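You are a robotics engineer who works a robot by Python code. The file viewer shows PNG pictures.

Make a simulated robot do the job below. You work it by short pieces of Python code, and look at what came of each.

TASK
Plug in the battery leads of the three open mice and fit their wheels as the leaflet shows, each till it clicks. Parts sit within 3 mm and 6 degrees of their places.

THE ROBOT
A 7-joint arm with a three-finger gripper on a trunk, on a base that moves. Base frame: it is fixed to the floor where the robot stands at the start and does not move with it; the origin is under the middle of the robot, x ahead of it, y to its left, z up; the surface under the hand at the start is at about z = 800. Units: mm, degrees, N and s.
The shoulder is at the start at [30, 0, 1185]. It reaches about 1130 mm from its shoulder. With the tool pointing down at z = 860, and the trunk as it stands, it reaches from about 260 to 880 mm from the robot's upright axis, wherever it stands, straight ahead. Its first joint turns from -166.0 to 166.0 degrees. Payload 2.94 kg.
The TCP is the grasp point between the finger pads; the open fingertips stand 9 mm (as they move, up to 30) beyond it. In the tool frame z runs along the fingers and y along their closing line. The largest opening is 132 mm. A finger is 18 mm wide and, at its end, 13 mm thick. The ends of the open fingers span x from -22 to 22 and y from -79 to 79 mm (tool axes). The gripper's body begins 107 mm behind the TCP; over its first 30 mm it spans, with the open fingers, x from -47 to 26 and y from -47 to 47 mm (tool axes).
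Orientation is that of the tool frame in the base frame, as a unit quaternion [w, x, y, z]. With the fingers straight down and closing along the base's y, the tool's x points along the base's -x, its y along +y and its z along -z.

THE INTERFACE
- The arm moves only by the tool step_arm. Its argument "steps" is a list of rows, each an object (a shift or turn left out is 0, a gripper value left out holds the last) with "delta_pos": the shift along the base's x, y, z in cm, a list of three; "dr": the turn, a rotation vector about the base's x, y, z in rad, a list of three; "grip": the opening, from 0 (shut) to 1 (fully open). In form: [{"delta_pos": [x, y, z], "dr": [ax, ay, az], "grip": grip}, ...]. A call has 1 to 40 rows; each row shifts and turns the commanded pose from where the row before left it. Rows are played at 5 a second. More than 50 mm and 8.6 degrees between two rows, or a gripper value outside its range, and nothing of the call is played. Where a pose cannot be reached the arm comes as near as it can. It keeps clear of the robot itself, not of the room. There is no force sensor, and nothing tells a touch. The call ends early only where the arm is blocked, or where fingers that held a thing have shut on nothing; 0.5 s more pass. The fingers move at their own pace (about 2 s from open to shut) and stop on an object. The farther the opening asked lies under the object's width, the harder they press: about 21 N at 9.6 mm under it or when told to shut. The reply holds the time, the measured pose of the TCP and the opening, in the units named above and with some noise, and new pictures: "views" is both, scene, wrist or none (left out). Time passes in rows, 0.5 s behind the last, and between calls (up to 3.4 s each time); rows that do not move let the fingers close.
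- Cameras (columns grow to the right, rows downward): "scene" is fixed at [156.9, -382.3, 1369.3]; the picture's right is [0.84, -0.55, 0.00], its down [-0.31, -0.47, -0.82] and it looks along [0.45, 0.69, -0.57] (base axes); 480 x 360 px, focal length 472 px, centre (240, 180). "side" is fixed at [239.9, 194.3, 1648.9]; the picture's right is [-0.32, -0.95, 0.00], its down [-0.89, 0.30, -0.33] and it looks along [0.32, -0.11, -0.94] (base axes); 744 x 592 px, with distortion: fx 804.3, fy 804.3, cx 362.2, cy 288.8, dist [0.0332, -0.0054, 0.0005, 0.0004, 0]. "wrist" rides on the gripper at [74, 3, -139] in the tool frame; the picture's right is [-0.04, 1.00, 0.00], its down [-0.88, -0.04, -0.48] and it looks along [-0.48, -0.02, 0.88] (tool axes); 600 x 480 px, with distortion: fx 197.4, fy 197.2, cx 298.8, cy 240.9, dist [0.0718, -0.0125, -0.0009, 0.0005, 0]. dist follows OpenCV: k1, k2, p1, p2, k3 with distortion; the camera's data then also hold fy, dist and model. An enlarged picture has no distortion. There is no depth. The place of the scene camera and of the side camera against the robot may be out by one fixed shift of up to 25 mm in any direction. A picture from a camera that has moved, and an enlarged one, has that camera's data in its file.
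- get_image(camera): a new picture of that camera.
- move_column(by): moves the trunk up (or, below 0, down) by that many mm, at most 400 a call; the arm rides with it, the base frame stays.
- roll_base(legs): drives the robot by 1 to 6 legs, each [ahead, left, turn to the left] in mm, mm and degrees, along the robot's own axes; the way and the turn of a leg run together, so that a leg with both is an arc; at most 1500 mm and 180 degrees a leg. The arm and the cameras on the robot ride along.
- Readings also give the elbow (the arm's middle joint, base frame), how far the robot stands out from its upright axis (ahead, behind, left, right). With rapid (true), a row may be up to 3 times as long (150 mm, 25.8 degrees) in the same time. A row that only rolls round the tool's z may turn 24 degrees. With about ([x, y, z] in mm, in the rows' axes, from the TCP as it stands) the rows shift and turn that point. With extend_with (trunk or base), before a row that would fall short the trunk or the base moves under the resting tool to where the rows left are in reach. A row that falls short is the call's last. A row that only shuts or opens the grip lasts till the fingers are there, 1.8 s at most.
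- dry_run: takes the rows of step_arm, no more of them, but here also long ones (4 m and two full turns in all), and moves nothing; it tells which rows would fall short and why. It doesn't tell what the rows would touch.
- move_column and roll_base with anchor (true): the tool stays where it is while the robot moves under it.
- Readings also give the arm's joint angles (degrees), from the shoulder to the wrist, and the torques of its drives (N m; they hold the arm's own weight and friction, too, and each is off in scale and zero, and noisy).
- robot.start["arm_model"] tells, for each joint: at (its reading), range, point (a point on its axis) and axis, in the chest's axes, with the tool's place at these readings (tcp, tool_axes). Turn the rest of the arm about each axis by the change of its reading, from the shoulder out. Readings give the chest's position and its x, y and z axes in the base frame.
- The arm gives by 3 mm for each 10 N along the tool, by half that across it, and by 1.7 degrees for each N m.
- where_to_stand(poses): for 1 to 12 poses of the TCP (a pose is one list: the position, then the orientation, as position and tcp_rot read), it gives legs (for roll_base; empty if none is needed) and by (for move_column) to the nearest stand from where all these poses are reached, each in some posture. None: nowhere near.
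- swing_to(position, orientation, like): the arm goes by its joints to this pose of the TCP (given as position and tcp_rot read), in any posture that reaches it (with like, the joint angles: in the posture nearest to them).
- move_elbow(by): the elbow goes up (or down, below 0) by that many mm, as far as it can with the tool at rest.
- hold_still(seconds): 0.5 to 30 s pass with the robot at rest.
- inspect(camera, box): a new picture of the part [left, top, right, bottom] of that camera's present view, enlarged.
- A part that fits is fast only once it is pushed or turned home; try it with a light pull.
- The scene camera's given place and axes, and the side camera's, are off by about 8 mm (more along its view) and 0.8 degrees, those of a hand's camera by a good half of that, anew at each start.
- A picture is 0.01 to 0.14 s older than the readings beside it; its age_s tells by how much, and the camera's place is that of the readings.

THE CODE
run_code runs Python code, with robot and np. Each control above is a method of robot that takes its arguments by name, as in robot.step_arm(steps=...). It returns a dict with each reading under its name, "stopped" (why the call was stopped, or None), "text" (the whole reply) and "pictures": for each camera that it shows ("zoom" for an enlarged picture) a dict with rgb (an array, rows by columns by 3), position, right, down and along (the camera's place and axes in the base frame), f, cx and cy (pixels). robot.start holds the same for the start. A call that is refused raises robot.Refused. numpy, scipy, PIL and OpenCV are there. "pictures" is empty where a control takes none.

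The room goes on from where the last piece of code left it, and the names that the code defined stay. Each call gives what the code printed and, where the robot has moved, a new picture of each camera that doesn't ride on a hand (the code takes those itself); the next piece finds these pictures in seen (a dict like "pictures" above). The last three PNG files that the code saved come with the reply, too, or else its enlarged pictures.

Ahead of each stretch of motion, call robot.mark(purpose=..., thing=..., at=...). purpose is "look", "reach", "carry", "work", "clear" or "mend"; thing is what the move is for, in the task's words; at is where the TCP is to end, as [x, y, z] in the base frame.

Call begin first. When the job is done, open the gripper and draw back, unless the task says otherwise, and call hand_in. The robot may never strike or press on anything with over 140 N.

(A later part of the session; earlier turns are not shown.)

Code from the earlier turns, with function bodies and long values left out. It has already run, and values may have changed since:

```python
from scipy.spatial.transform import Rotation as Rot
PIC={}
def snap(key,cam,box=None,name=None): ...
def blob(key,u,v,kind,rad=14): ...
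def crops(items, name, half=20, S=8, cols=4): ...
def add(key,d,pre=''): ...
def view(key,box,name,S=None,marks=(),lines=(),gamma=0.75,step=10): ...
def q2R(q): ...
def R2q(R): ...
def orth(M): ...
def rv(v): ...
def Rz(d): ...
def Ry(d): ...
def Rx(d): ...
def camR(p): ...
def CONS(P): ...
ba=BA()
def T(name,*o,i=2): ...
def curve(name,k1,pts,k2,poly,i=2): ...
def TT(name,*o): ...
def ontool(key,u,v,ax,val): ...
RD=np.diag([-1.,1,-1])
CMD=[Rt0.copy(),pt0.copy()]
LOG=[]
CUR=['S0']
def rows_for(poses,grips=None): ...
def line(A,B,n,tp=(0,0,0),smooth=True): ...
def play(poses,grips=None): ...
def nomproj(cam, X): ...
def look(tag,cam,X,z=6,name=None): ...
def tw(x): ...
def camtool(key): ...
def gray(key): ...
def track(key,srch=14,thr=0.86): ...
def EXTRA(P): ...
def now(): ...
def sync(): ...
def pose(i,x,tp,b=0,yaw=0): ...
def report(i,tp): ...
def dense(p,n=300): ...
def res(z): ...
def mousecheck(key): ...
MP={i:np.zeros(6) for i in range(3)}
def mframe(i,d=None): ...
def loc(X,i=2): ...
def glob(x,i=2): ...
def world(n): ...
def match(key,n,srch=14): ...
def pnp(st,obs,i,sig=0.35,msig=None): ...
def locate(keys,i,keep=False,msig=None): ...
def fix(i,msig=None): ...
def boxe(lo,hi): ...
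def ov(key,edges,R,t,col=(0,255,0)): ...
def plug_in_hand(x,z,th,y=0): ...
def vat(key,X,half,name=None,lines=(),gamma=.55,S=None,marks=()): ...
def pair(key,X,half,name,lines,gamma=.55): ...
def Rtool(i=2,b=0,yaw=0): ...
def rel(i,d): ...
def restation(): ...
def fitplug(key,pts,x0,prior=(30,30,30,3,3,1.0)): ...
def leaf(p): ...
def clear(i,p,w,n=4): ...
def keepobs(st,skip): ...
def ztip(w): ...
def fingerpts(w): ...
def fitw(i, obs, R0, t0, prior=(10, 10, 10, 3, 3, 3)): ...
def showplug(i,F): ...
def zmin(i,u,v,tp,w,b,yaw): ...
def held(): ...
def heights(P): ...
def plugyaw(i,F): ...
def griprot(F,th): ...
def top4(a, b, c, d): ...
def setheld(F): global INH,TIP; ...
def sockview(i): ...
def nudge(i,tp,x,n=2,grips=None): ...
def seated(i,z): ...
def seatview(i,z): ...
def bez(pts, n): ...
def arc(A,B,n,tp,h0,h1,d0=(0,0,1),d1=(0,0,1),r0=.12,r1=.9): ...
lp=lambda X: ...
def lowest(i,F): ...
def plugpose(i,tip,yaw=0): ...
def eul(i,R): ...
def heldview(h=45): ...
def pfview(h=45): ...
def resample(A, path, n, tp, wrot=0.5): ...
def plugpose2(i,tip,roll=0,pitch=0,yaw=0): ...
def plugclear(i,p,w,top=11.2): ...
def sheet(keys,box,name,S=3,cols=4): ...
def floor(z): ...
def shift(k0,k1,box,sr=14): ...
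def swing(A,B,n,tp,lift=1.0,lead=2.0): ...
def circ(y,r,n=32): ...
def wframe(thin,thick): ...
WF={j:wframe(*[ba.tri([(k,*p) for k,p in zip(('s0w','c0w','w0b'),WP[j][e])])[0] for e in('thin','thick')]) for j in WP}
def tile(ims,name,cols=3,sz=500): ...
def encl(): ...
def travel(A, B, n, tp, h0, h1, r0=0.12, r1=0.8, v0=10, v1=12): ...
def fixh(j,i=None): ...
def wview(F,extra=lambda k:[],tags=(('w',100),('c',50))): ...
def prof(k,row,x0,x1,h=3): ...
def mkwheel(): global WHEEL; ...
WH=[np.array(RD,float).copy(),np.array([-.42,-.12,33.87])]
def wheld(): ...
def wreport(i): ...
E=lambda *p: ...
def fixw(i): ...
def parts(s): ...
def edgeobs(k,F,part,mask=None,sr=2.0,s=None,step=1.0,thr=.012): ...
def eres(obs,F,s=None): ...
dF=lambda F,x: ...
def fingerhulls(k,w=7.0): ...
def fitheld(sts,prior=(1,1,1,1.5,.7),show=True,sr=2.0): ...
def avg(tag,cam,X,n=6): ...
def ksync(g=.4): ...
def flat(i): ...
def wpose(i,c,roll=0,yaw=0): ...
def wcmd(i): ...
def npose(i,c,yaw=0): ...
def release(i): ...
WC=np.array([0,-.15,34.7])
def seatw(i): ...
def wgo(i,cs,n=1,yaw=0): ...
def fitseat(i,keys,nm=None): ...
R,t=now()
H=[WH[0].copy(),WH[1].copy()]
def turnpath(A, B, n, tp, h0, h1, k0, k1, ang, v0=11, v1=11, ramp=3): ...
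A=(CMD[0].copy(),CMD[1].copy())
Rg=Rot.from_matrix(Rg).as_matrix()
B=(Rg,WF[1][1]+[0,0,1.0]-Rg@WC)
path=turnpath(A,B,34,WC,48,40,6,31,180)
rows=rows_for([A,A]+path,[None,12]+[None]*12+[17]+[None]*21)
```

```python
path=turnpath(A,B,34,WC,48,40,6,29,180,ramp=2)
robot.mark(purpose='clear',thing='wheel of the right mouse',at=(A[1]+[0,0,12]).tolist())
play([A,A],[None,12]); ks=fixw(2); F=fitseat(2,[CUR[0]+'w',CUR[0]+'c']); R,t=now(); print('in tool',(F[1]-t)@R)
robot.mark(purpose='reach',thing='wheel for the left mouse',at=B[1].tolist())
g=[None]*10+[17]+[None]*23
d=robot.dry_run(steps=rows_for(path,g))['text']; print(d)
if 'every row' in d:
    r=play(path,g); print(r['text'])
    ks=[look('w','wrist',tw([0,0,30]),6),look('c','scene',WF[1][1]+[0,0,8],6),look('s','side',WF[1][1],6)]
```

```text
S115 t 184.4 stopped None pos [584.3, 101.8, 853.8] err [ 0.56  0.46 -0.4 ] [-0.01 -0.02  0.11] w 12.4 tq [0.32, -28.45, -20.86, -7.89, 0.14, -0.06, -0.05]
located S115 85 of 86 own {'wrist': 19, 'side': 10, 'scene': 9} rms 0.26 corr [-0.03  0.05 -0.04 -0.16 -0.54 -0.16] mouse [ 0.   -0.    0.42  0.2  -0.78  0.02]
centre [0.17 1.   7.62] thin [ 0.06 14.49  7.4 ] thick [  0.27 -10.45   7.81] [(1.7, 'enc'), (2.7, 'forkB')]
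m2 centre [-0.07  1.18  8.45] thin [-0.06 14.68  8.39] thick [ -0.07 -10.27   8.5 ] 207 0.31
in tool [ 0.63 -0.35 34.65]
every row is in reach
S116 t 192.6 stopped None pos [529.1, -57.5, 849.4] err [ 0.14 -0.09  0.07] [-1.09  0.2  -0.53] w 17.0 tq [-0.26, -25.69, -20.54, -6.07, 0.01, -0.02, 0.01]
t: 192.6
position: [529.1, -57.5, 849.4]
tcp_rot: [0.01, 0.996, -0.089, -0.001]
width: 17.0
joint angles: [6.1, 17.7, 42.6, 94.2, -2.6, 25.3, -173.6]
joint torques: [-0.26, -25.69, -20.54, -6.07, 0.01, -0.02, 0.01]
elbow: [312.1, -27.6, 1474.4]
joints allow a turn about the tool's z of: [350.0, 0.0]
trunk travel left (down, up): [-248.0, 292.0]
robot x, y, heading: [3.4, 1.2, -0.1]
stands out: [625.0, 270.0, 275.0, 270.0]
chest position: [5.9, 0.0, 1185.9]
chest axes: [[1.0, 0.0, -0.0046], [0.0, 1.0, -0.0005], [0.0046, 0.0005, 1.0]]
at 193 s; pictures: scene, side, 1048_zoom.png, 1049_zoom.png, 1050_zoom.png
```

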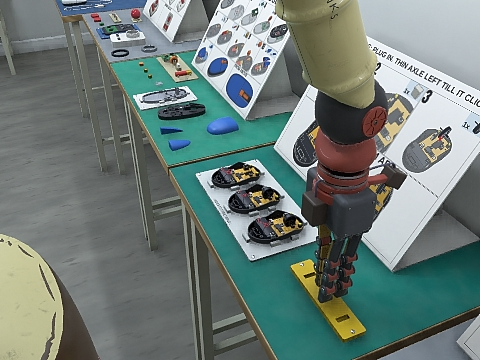

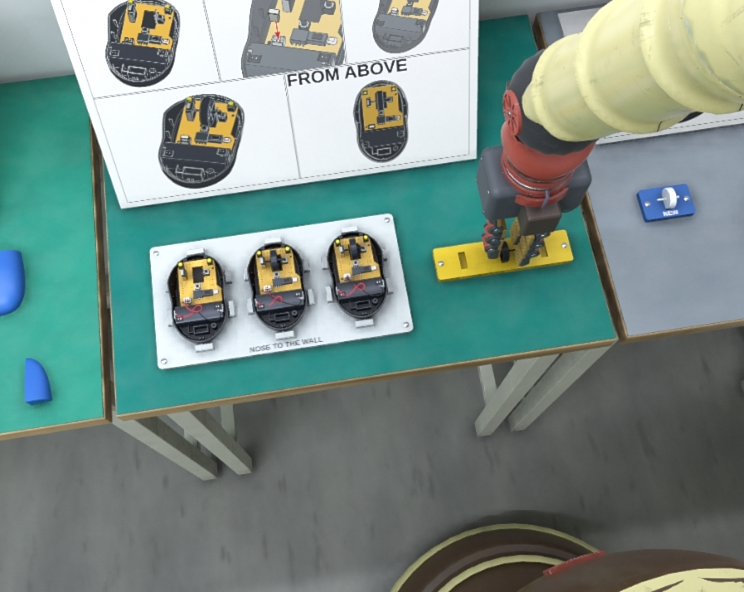

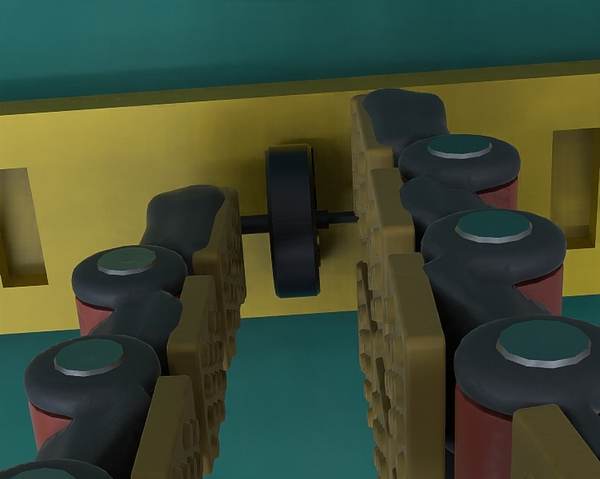

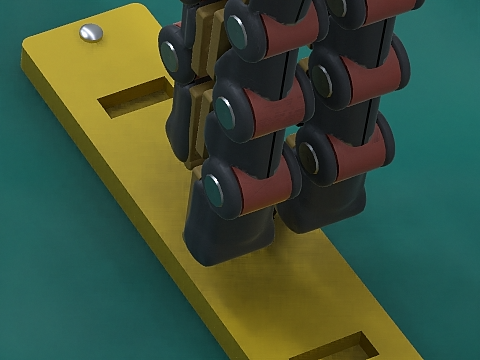

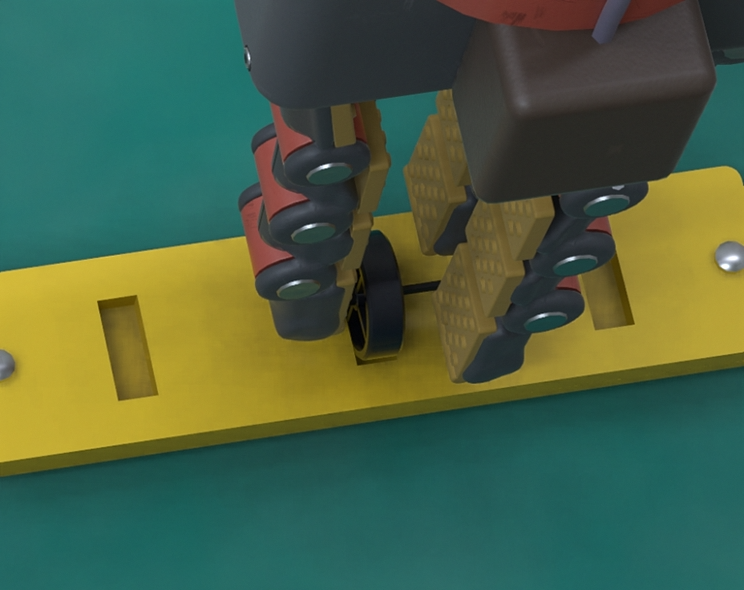

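```python
try:
    R,t=now(); print('reading-based',(WF[1][1]-t)@R,R.T@WF[1][0][:,1])
except Exception as e: print('now',repr(e))
try:
    ks=fixh(1,2); print(MP[2])
except Exception as e: print('fixh',repr(e))
wview(WF[1],tags=(('w',100),('c',60),('s',70)))
```

```text
reading-based [-0.15 -0.91 35.76] [0.01 1.   0.02]
located S116 87 of 87 own {'wrist': 25, 'side': 28, 'scene': 11} rms 0.27 corr [ 0.02  0.18 -0.03 -0.58  0.36 -0.66] mouse [ 0.01  0.01  0.44  0.19 -0.79  0.04]
wheel in tool [ 0.59 -0.65 35.11] axis [0.01 1.   0.02]
[ 0.01  0.01  0.44  0.19 -0.79  0.04]
at 193 s; pictures: a.png, b.png, c.png
```

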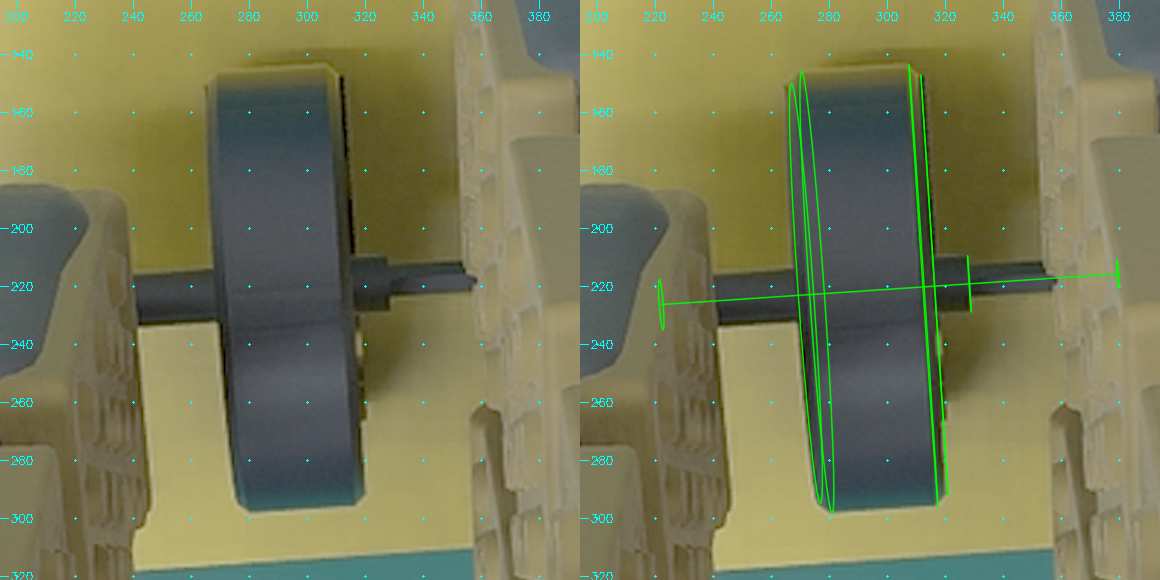

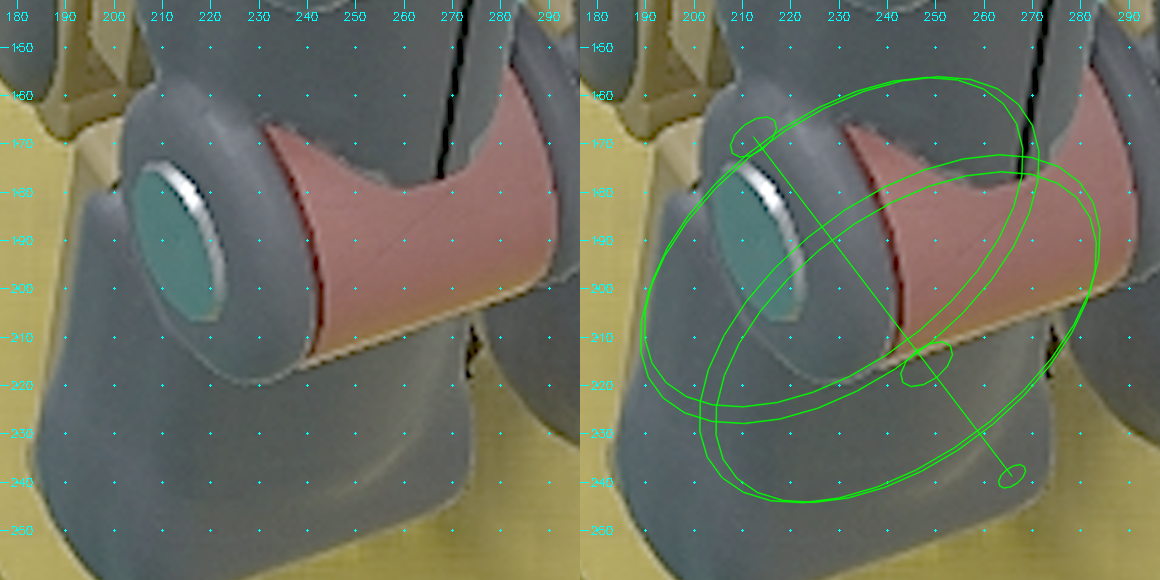

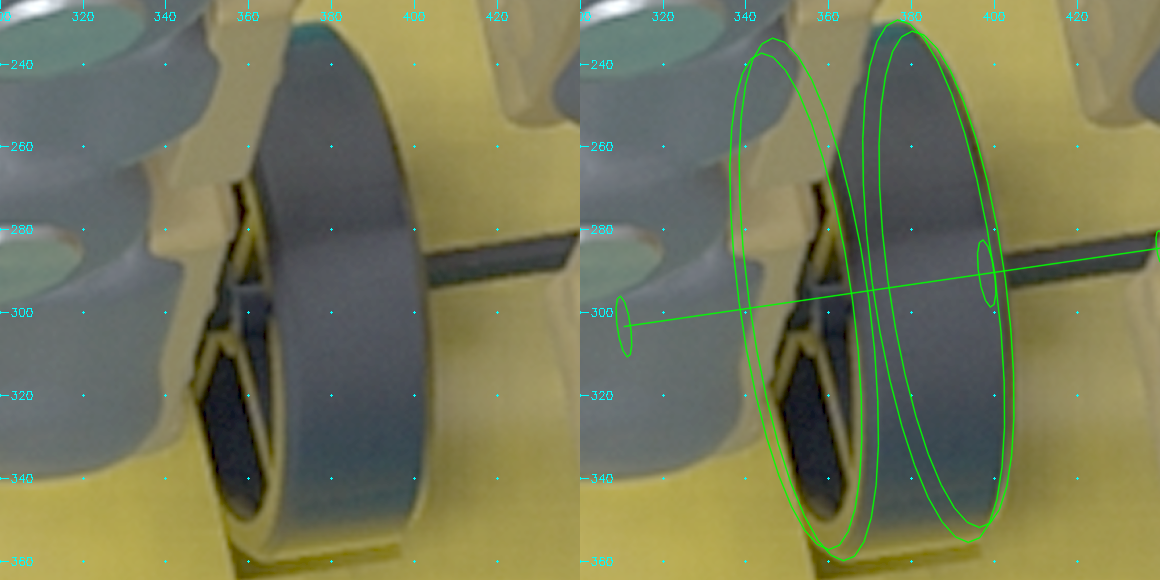

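```python
R,t=now(); B=(CMD[0].copy(),CMD[1]+R@np.array([.4,-.35,.45]))
play([B,B],[None,0]); ks=fixh(1,2); R,t=now()
WH[0]=R.T@WF[1][0]; WH[1]=(WF[1][1]-t)@R; print(WH[1]); WH[1][1]=-.18
wview(wheld(),tags=(('w',100),('s',70)))
```

```text
S117 t 193.8 stopped None pos [529.3, -57.0, 849.2] err [-0.11  0.14  0.33] [-1.08  0.32 -0.53] w 7.6 tq [-0.03, -26.0, -20.99, -7.48, -0.12, 0.13, -0.03]
located S117 89 of 89 own {'wrist': 25, 'side': 28, 'scene': 11} rms 0.29 corr [ 0.    0.16 -0.01 -0.39  0.57 -1.04] mouse [ 0.02 -0.    0.44  0.19 -0.79  0.03]
wheel in tool [ 0.39  0.12 34.54] axis [0.01 1.   0.02]
[ 0.39  0.12 34.54]
at 194 s; pictures: scene, side, a.png, b.png
```

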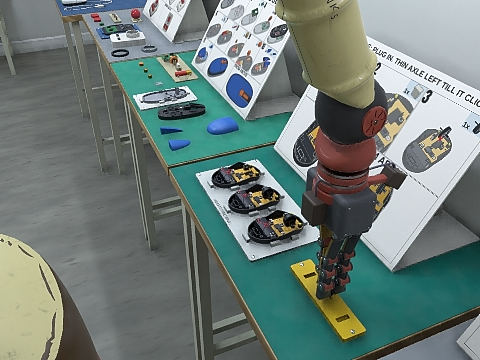

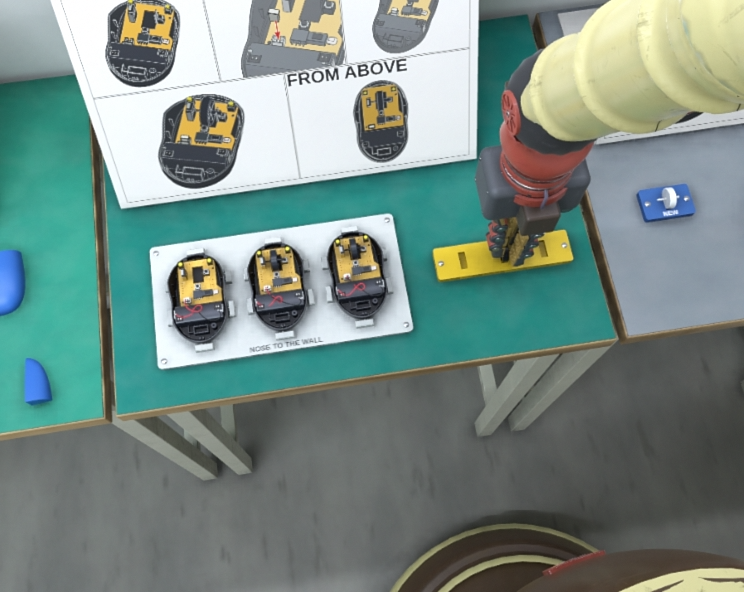

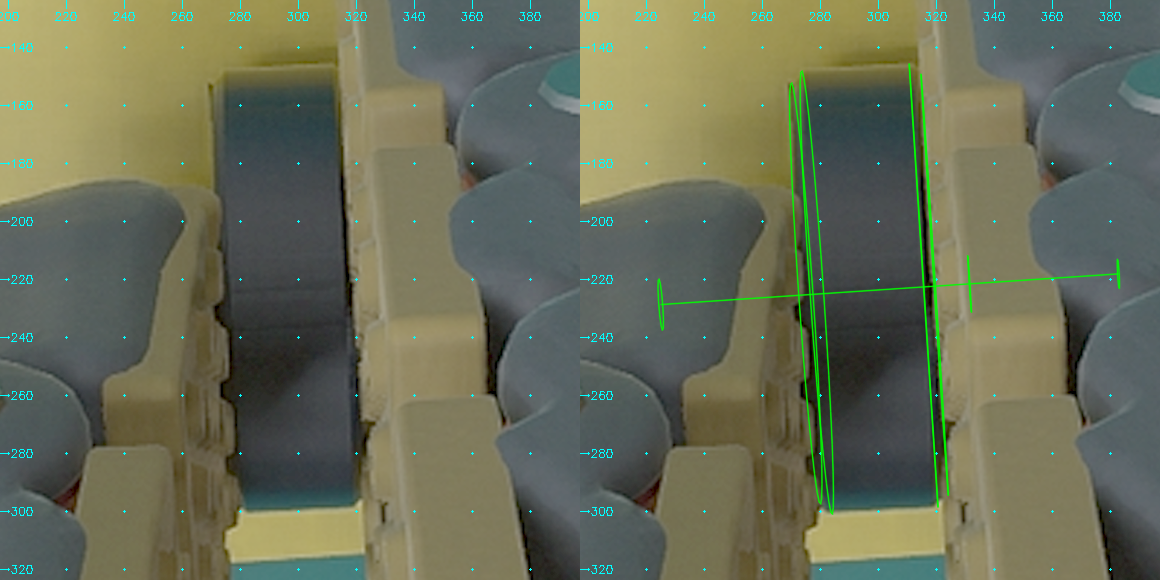

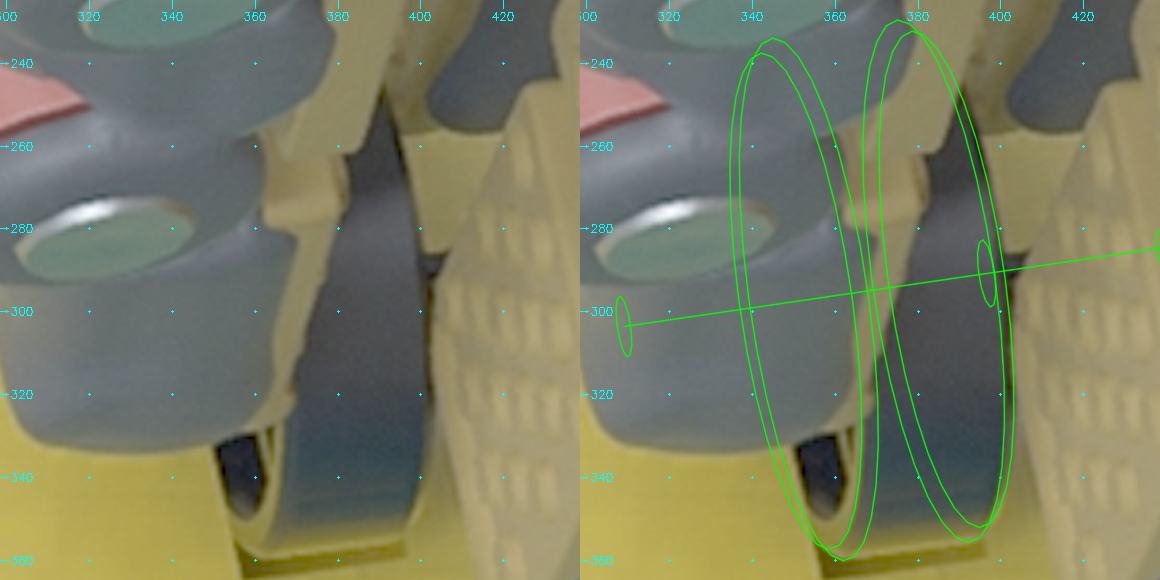

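```python
A=(CMD[0].copy(),CMD[1].copy()); B=wpose(0,[-.12,-1.2,17.3])
path=turnpath(A,B,34,WH[1],62,40,6,29,-180,v0=13,v1=9,ramp=2)
print([np.round(loc(p[1]+p[0]@WH[1],0)).tolist() for p in path])
d=robot.dry_run(steps=rows_for(path))['text']; print(d)
zs=[loc(p[1]+p[0]@WH[1],0) for p in path]; lo=min(z[2] for z in zs if -215<z[1]<-50); print(lo)
if 'every row' in d and lo>42:
    robot.mark(purpose='carry',thing='wheel of the left mouse',at=wpose(0,[0,-2.2,8.45])[1].tolist())
    r=play(path); print(r['text']); fixw(0); fitheld([CUR[0]]); wreport(0); print(MP[0],wcmd(0))
```

```text
[[-24.0, -342.0, 4.0], [-24.0, -342.0, 6.0], [-24.0, -342.0, 8.0], [-24.0, -342.0, 12.0], [-24.0, -342.0, 18.0], [-24.0, -342.0, 26.0], [-24.0, -340.0, 35.0], [-24.0, -333.0, 43.0], [-23.0, -322.0, 49.0], [-22.0, -309.0, 53.0], [-21.0, -293.0, 55.0], [-20.0, -276.0, 57.0], [-18.0, -258.0, 58.0], [-17.0, -239.0, 59.0], [-16.0, -219.0, 59.0], [-14.0, -199.0, 59.0], [-13.0, -178.0, 59.0], [-11.0, -158.0, 59.0], [-10.0, -138.0, 58.0], [-8.0, -118.0, 58.0], [-7.0, -99.0, 57.0], [-6.0, -81.0, 55.0], [-5.0, -64.0, 54.0], [-3.0, -48.0, 52.0], [-2.0, -34.0, 50.0], [-2.0, -21.0, 48.0], [-1.0, -11.0, 44.0], [-0.0, -4.0, 39.0], [-0.0, -1.0, 32.0], [-0.0, -1.0, 26.0], [-0.0, -1.0, 22.0], [-0.0, -1.0, 19.0], [-0.0, -1.0, 18.0], [-0.0, -1.0, 17.0]]
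every row is in reach
54.07961421027419
S118 t 200.9 stopped None pos [613.5, 274.0, 861.7] err [ 0.84  0.11 -0.66] [ 0.96 -0.04 -0.41] w 7.6 tq [0.28, -33.03, -22.42, -9.63, 0.07, -0.07, -0.12]
t: 200.9
position: [613.5, 274.0, 861.7]
tcp_rot: [0.003, 0.095, 0.995, 0.018]
width: 7.6
joint angles: [-24.4, 32.5, 33.2, 75.7, 2.9, 37.1, 33.0]
joint torques: [0.28, -33.03, -22.42, -9.63, 0.07, -0.07, -0.12]
elbow: [342.5, 143.1, 1429.4]
joints allow a turn about the tool's z of: [140.0, -200.0]
trunk travel left (down, up): [-252.0, 288.0]
robot x, y, heading: [3.4, 1.2, -0.1]
stands out: [675.0, 270.0, 322.0, 270.0]
chest position: [5.2, 3.0, 1187.6]
chest axes: [[1.0, 0.0, -0.0054], [0.0, 1.0, -0.0031], [0.0054, 0.0031, 1.0]]
located S118 98 of 99 own {'wrist': 25, 'side': 18, 'scene': 3} rms 0.3 corr [ 0.06  0.07 -0.   -0.61  0.19 -0.73] mouse [ 0.03  0.05 -0.42 -0.05  0.59 -0.03]
centre [-0.06 -0.24 15.98] thin [ 0.03 13.26 16.21] thick [ -0.14 -11.69  15.79] [(9.5, 'enc'), (10.3, 'forkB')]
in hand [ 0.32 -0.28 34.67] axis (deg) [-0.08  1.48] median res 0.25 296
centre [ 0.01 -0.34 15.85] thin [ 0.25 13.16 15.99] thick [ -0.2  -11.78  15.72] [(9.5, 'enc'), (10.3, 'forkB')]
[ 0.03  0.05 -0.42 -0.05  0.59 -0.03] [-0.04 -1.29 17.17]
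at 201 s; pictures: scene, side, a.png, b.png
```

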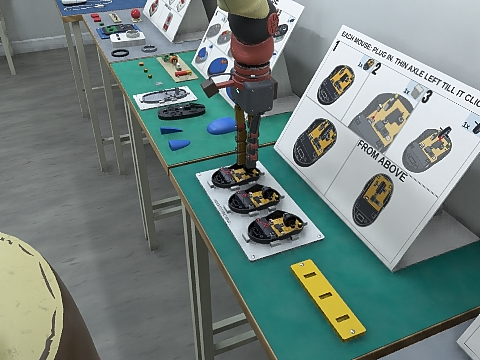

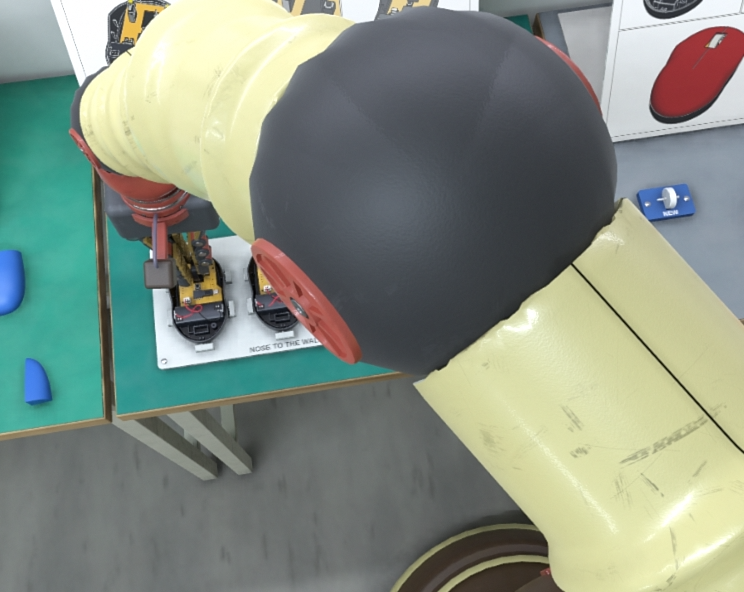

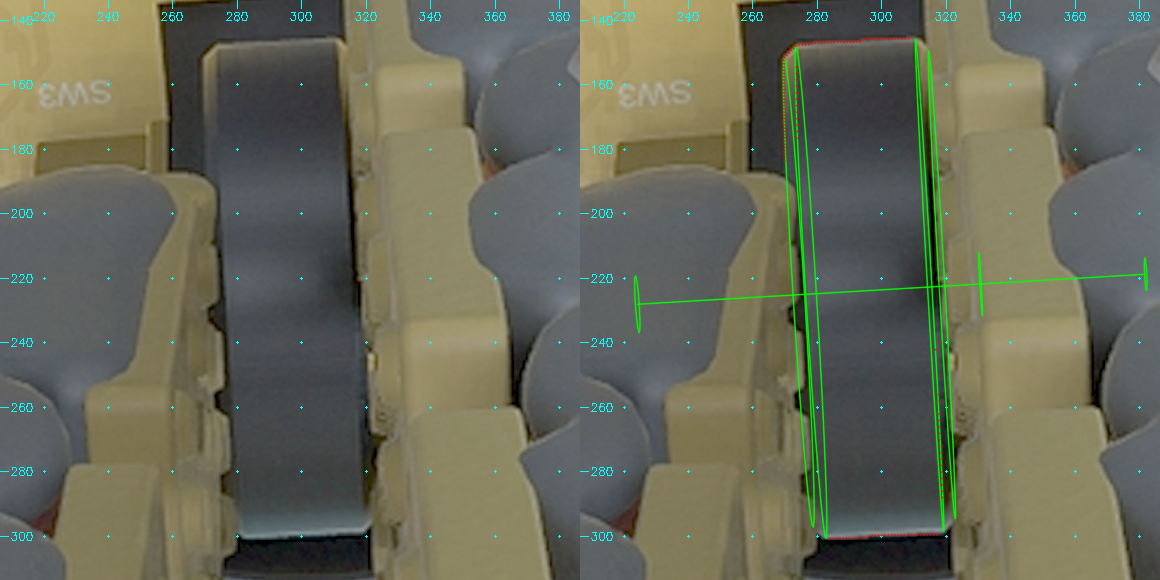

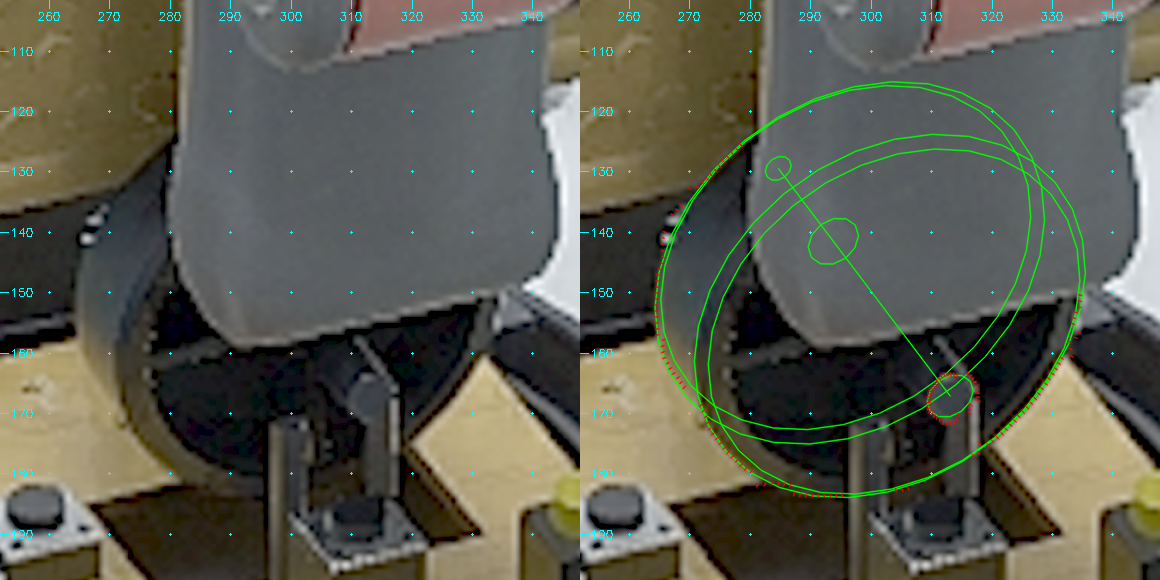

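```python
ax=np.array([np.radians(-.05),1,np.radians(1.15)]); ax/=np.linalg.norm(ax); WH[0]=rv(np.cross(WH[0][:,1],ax))@WH[0]
ksync(.5); print(wcmd(0))
c=wgo(0,[[-.12,-2.35,14.2]],2); print(MP[0]); wview(wheld())
```

```text
[-0.01 -0.82 16.48]
S119 t 201.7 stopped None pos [612.8, 273.1, 858.2] err [ 0.4   0.25 -1.2 ] [ 0.69 -0.36 -0.53] w 7.6 tq [0.18, -33.13, -22.96, -9.01, 0.03, -0.05, -0.08]
located S119 92 of 93 own {'wrist': 22, 'side': 16, 'scene': 4} rms 0.33 corr [ 0.01  0.02  0.06 -0.33  0.56  0.83] mouse [ 0.02  0.04 -0.42 -0.05  0.59 -0.04]
centre [-0.07 -1.08 13.9 ] thin [ 0.04 12.42 14.07] thick [ -0.16 -12.53  13.76] [(8.4, 'forkB'), (8.5, 'forkF')]
aim [-0.13 -2.35 14.2 ] error [ 0.06  1.27 -0.3 ]
[ 0.02  0.04 -0.42 -0.05  0.59 -0.04]
at 202 s; pictures: scene, side, a.png, b.png
```

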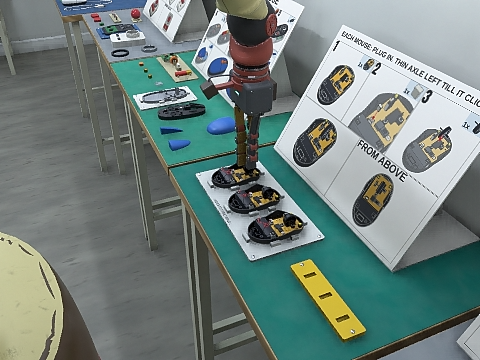

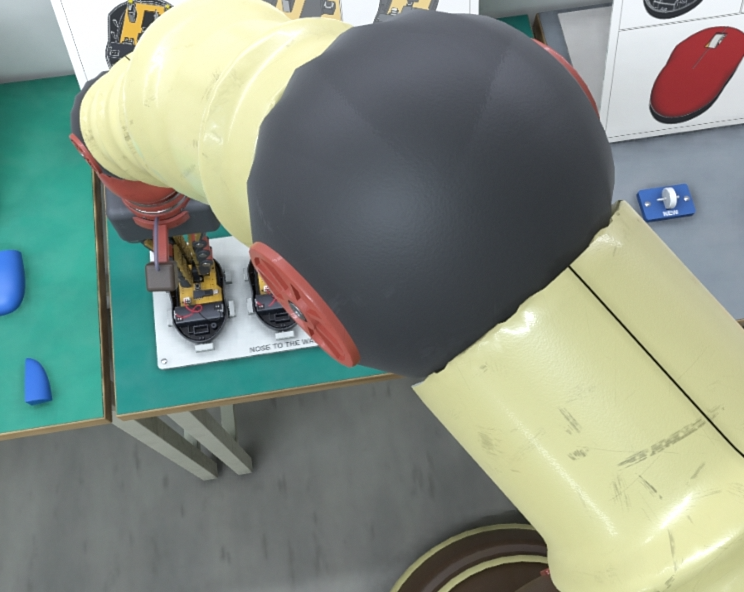

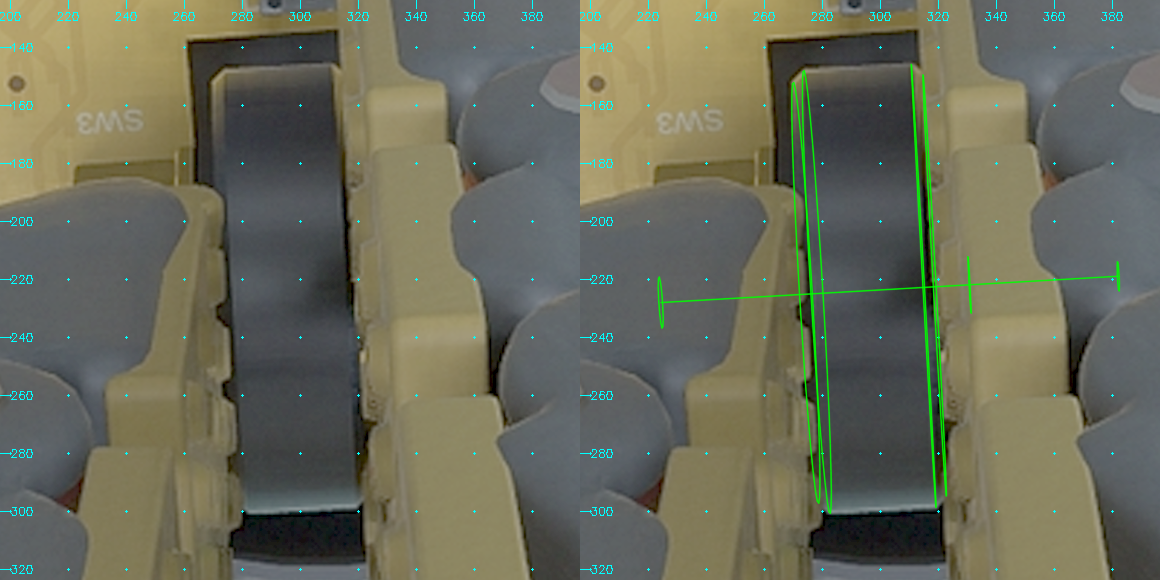

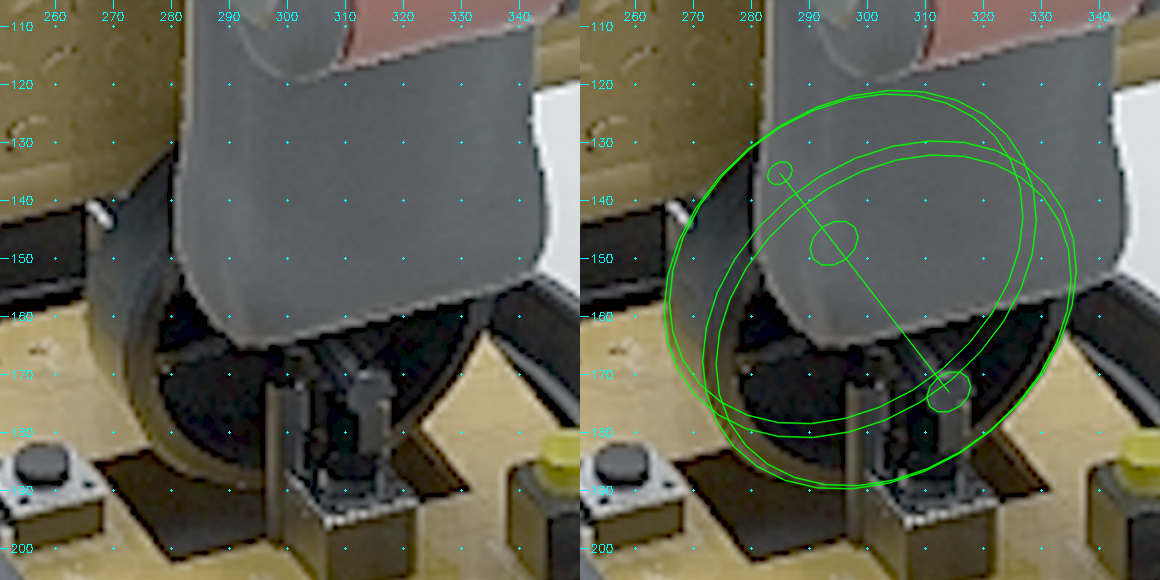

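```python
H=[WH[0].copy(),WH[1].copy()]
fixw(0); fitheld([CUR[0]]); wreport(0); print(H[1]); H2=[WH[0].copy(),WH[1].copy()]; WH[0],WH[1]=H
# direct comparison of the wheel in the two wrist zooms
a=PIC['S118w']['rgb'] if isinstance(PIC['S118w'],dict) else PIC['S118w']; b=PIC['S119w']['rgb'] if isinstance(PIC['S119w'],dict) else PIC['S119w']
for nm,(y0,y1,x0,x1) in dict(top=(140,156,282,304),bot=(292,308,286,314)).items():
    for im in(a,b):
        p=im[y0:y1,x0:x1].astype(float).mean((1,2)); g=np.abs(np.diff(p)); k=g.argmax(); s=slice(max(k-2,0),k+3); print(nm,y0+.5+(np.arange(len(g))[s]*g[s]).sum()/g[s].sum())
```

```text
located S119 96 of 96 own {'wrist': 23, 'side': 16, 'scene': 4} rms 0.31 corr [ 0.01 -0.01  0.05 -0.33  0.55  0.82] mouse [ 0.03  0.04 -0.43 -0.04  0.59 -0.05]
centre [-0.06 -1.08 13.9 ] thin [ 0.05 12.42 14.07] thick [ -0.15 -12.53  13.76] [(8.4, 'forkB'), (8.5, 'forkF')]
in hand [ 0.32 -0.27 34.68] axis (deg) [-0.06  1.38] median res 0.25 302
centre [-0.06 -1.07 13.89] thin [ 0.05 12.43 14.01] thick [ -0.15 -12.52  13.79] [(8.4, 'forkB'), (8.5, 'forkF')]
[ 0.32 -0.28 34.67]
top 146.53654010847845
top 146.5161943319838
bot 299.40436681222707
bot 299.4029975020816
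at 202 s; pictures: a.png, b.png
```

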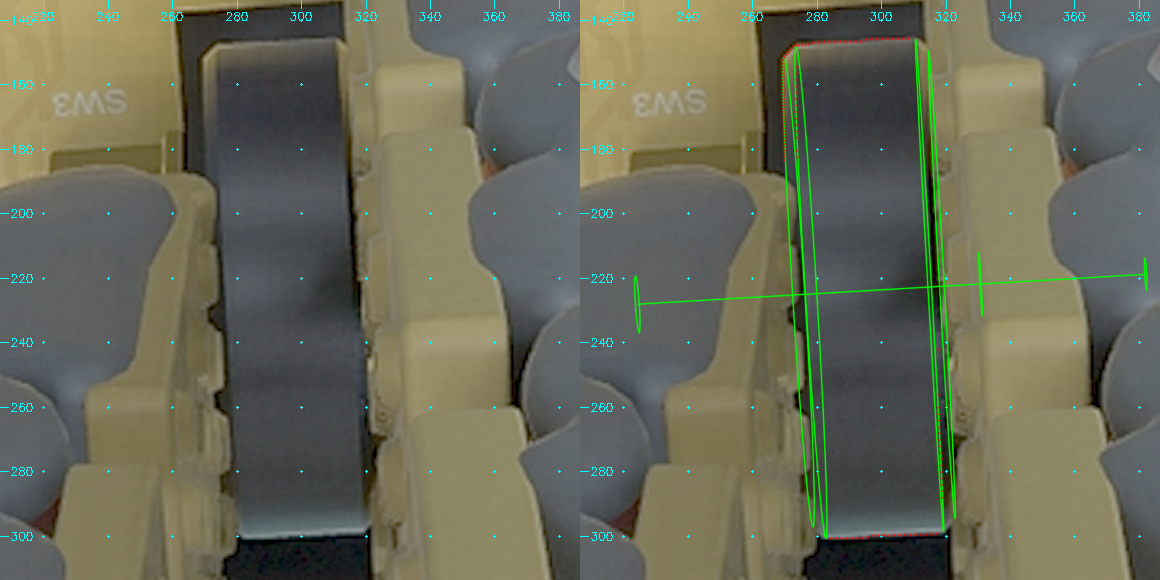

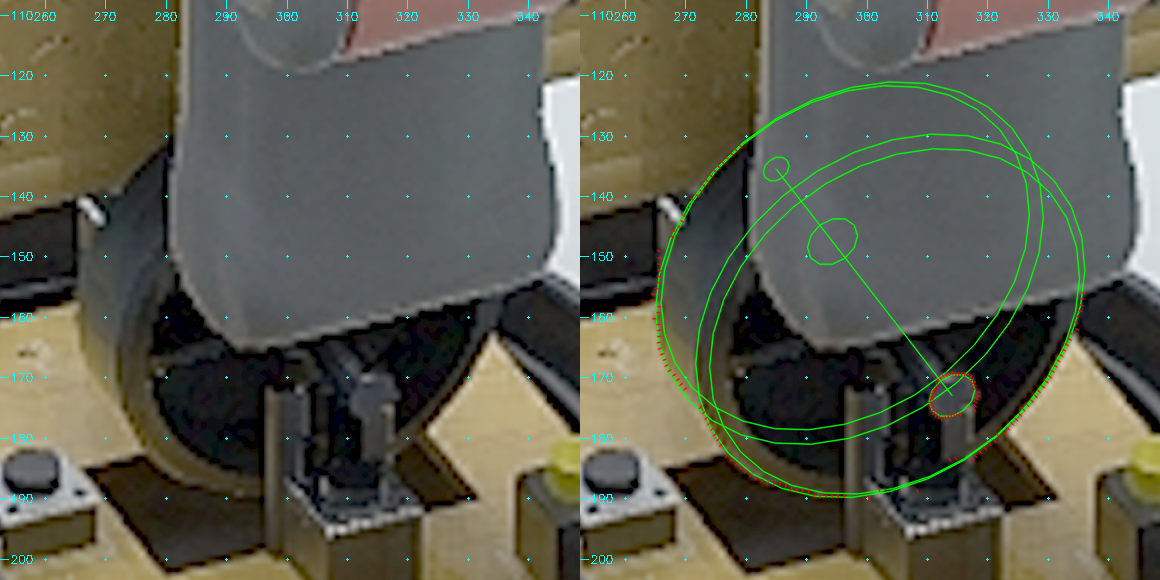

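```python
ksync(.6); print(wcmd(0))
c=wgo(0,[[-.12,-2.75,14.4],[-.12,-2.75,10.8]],2); print(MP[0]); wview(wheld())
```

```text
[-0.08 -1.59 13.98]
S120 t 202.9 stopped None pos [613.6, 272.1, 855.5] err [ 1.26 -0.35 -0.5 ] [0.14 0.03 0.17] w 7.6 tq [0.94, -32.74, -22.77, -9.42, 0.11, -0.2, -0.08]
located S120 91 of 91 own {'wrist': 21, 'side': 15, 'scene': 5} rms 0.32 corr [ 0.03  0.02 -0.11 -0.72  0.26  0.33] mouse [ 0.02  0.04 -0.81  0.03  0.28 -0.04]
centre [ 0.31 -2.13 10.7 ] thin [ 0.21 11.37 10.73] thick [  0.4  -13.58  10.67] [(5.3, 'enc'), (5.9, 'forkB')]
aim [-0.18 -2.24 10.8 ] error [ 0.49  0.11 -0.1 ]
[ 0.02  0.04 -0.81  0.03  0.28 -0.04]
at 203 s; pictures: scene, side, a.png, b.png
```

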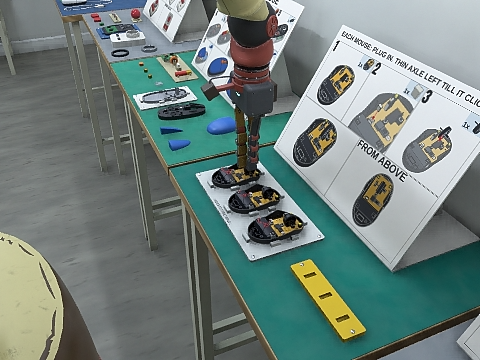

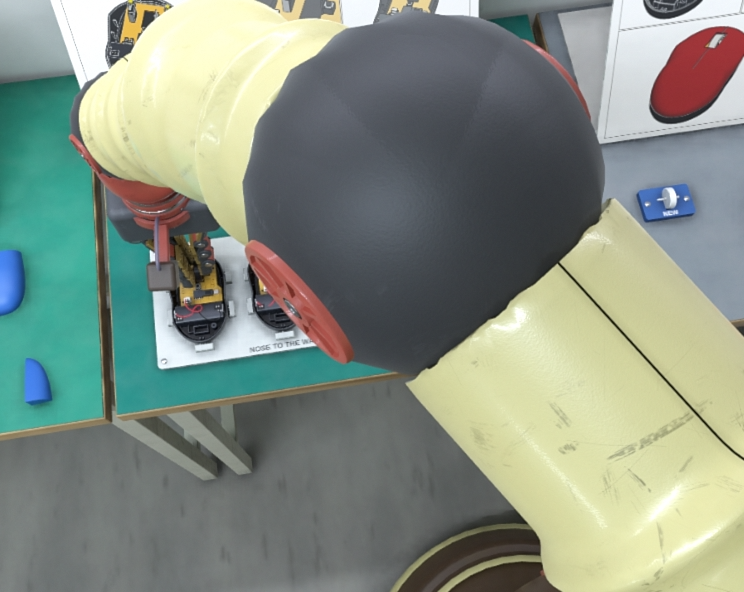

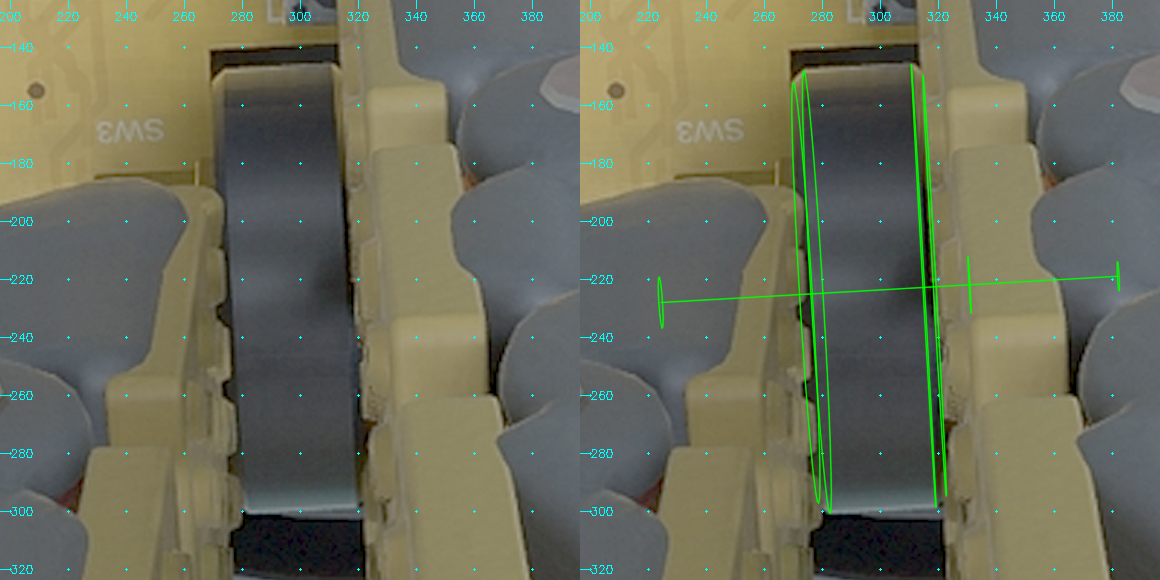

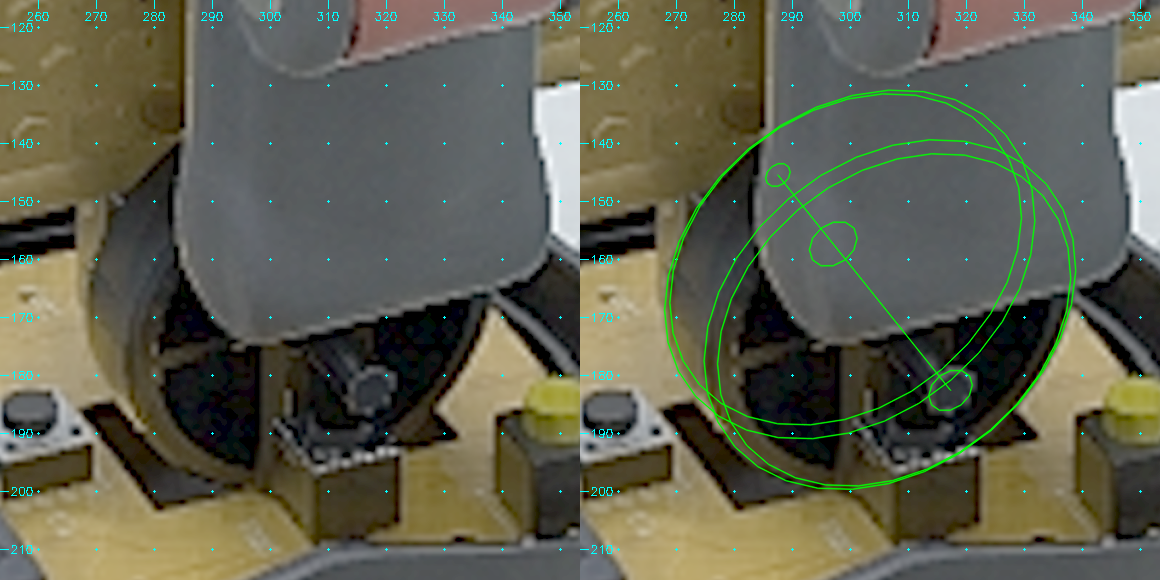

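```python
ksync(.45); print(wcmd(0))
c=wgo(0,[[-.08,-2.25,8.48]],2); print(MP[0]); wview(wheld())
```

```text
[ 0.04 -2.19 10.73]
S121 t 203.5 stopped None pos [613.2, 272.2, 854.7] err [ 0.77 -0.22  1.02] [0.14 0.03 0.1 ] w 7.6 tq [1.29, -32.67, -21.88, -8.34, 0.13, -0.06, -0.09]
located S121 83 of 83 own {'wrist': 19, 'side': 12, 'scene': 4} rms 0.32 corr [-0.06  0.04 -0.12 -1.01  0.14 -1.36] mouse [ 0.05 -0.02 -1.02 -0.1   0.11 -0.14]
centre [-0.21 -2.04  8.28] thin [-0.26 11.46  8.28] thick [ -0.18 -13.49   8.27] [(2.9, 'enc'), (7.2, 'sw2')]
aim [ 0.06 -1.97  8.48] error [-0.27 -0.08 -0.2 ]
[ 0.05 -0.02 -1.02 -0.1   0.11 -0.14]
at 204 s; pictures: scene, side, a.png, b.png
```

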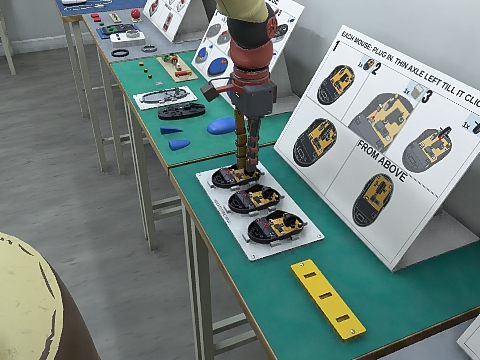

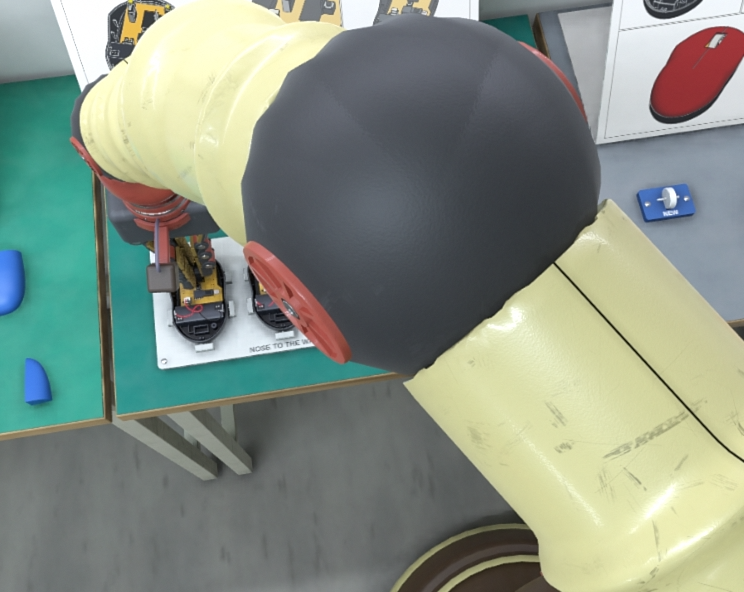

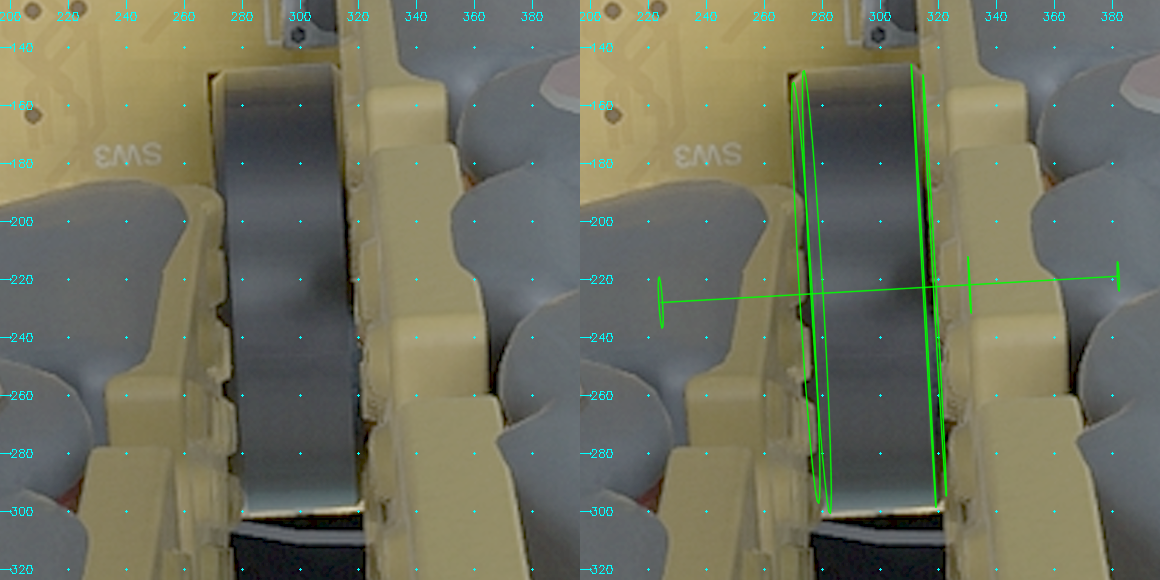

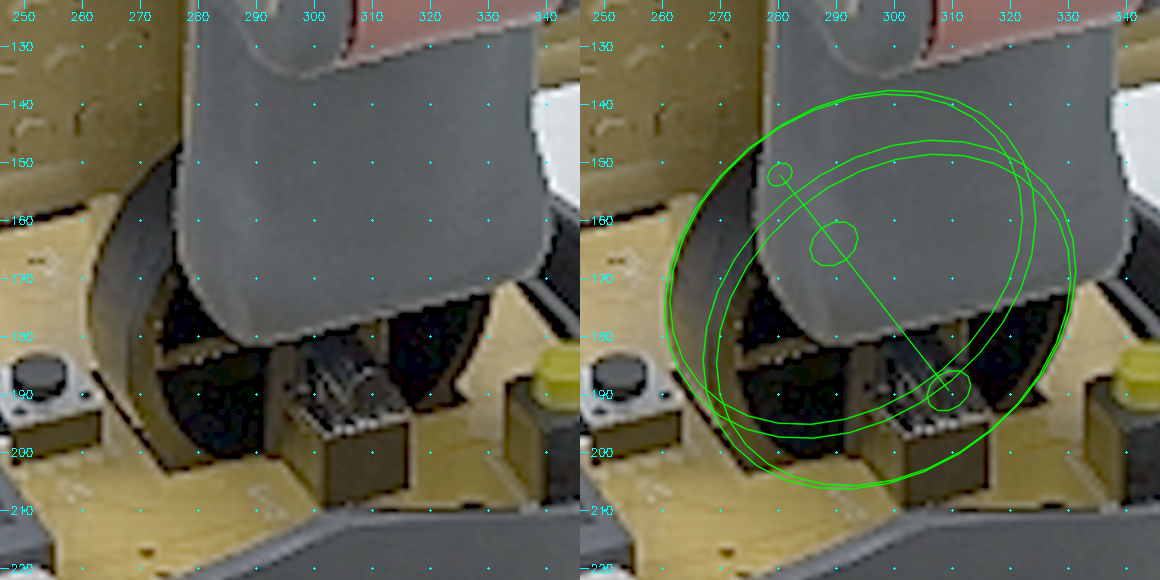

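```python
robot.mark(purpose='work',thing='wheel of the left mouse',at=wpose(0,[0,3,8.4])[1].tolist())
ksync(.4); print(wcmd(0))
c=wgo(0,[[0,2.4,8.42]],3,yaw=.8); print(MP[0],(flat(0)[1]-ba.mouse(0)[1])@ba.mouse(0)[0]); wview(wheld())
```

```text
[-0.05 -2.    8.35]
S122 t 204.4 stopped None pos [614.3, 277.2, 854.0] err [1.12 0.48 0.38] [-0.08  0.16 -0.04] w 7.6 tq [-0.34, -32.05, -22.84, -9.92, 0.25, -0.13, -0.01]
located S122 84 of 84 own {'wrist': 18, 'side': 15, 'scene': 6} rms 0.3 corr [ 0.02 -0.04 -0.08 -0.68 -0.41 -0.45] mouse [-0.02  0.02  0.45  0.35  0.66 -0.06]
centre [-0.05  1.18  8.43] thin [ 0.14 14.68  8.42] thick [ -0.2  -10.27   8.44] [(1.5, 'enc'), (2.9, 'forkB')]
aim [-0.4   1.09  8.42] error [0.35 0.09 0.01]
[-0.02  0.02  0.45  0.35  0.66 -0.06] [0.35 0.89 0.  ]
at 204 s; pictures: scene, side, a.png, b.png
```

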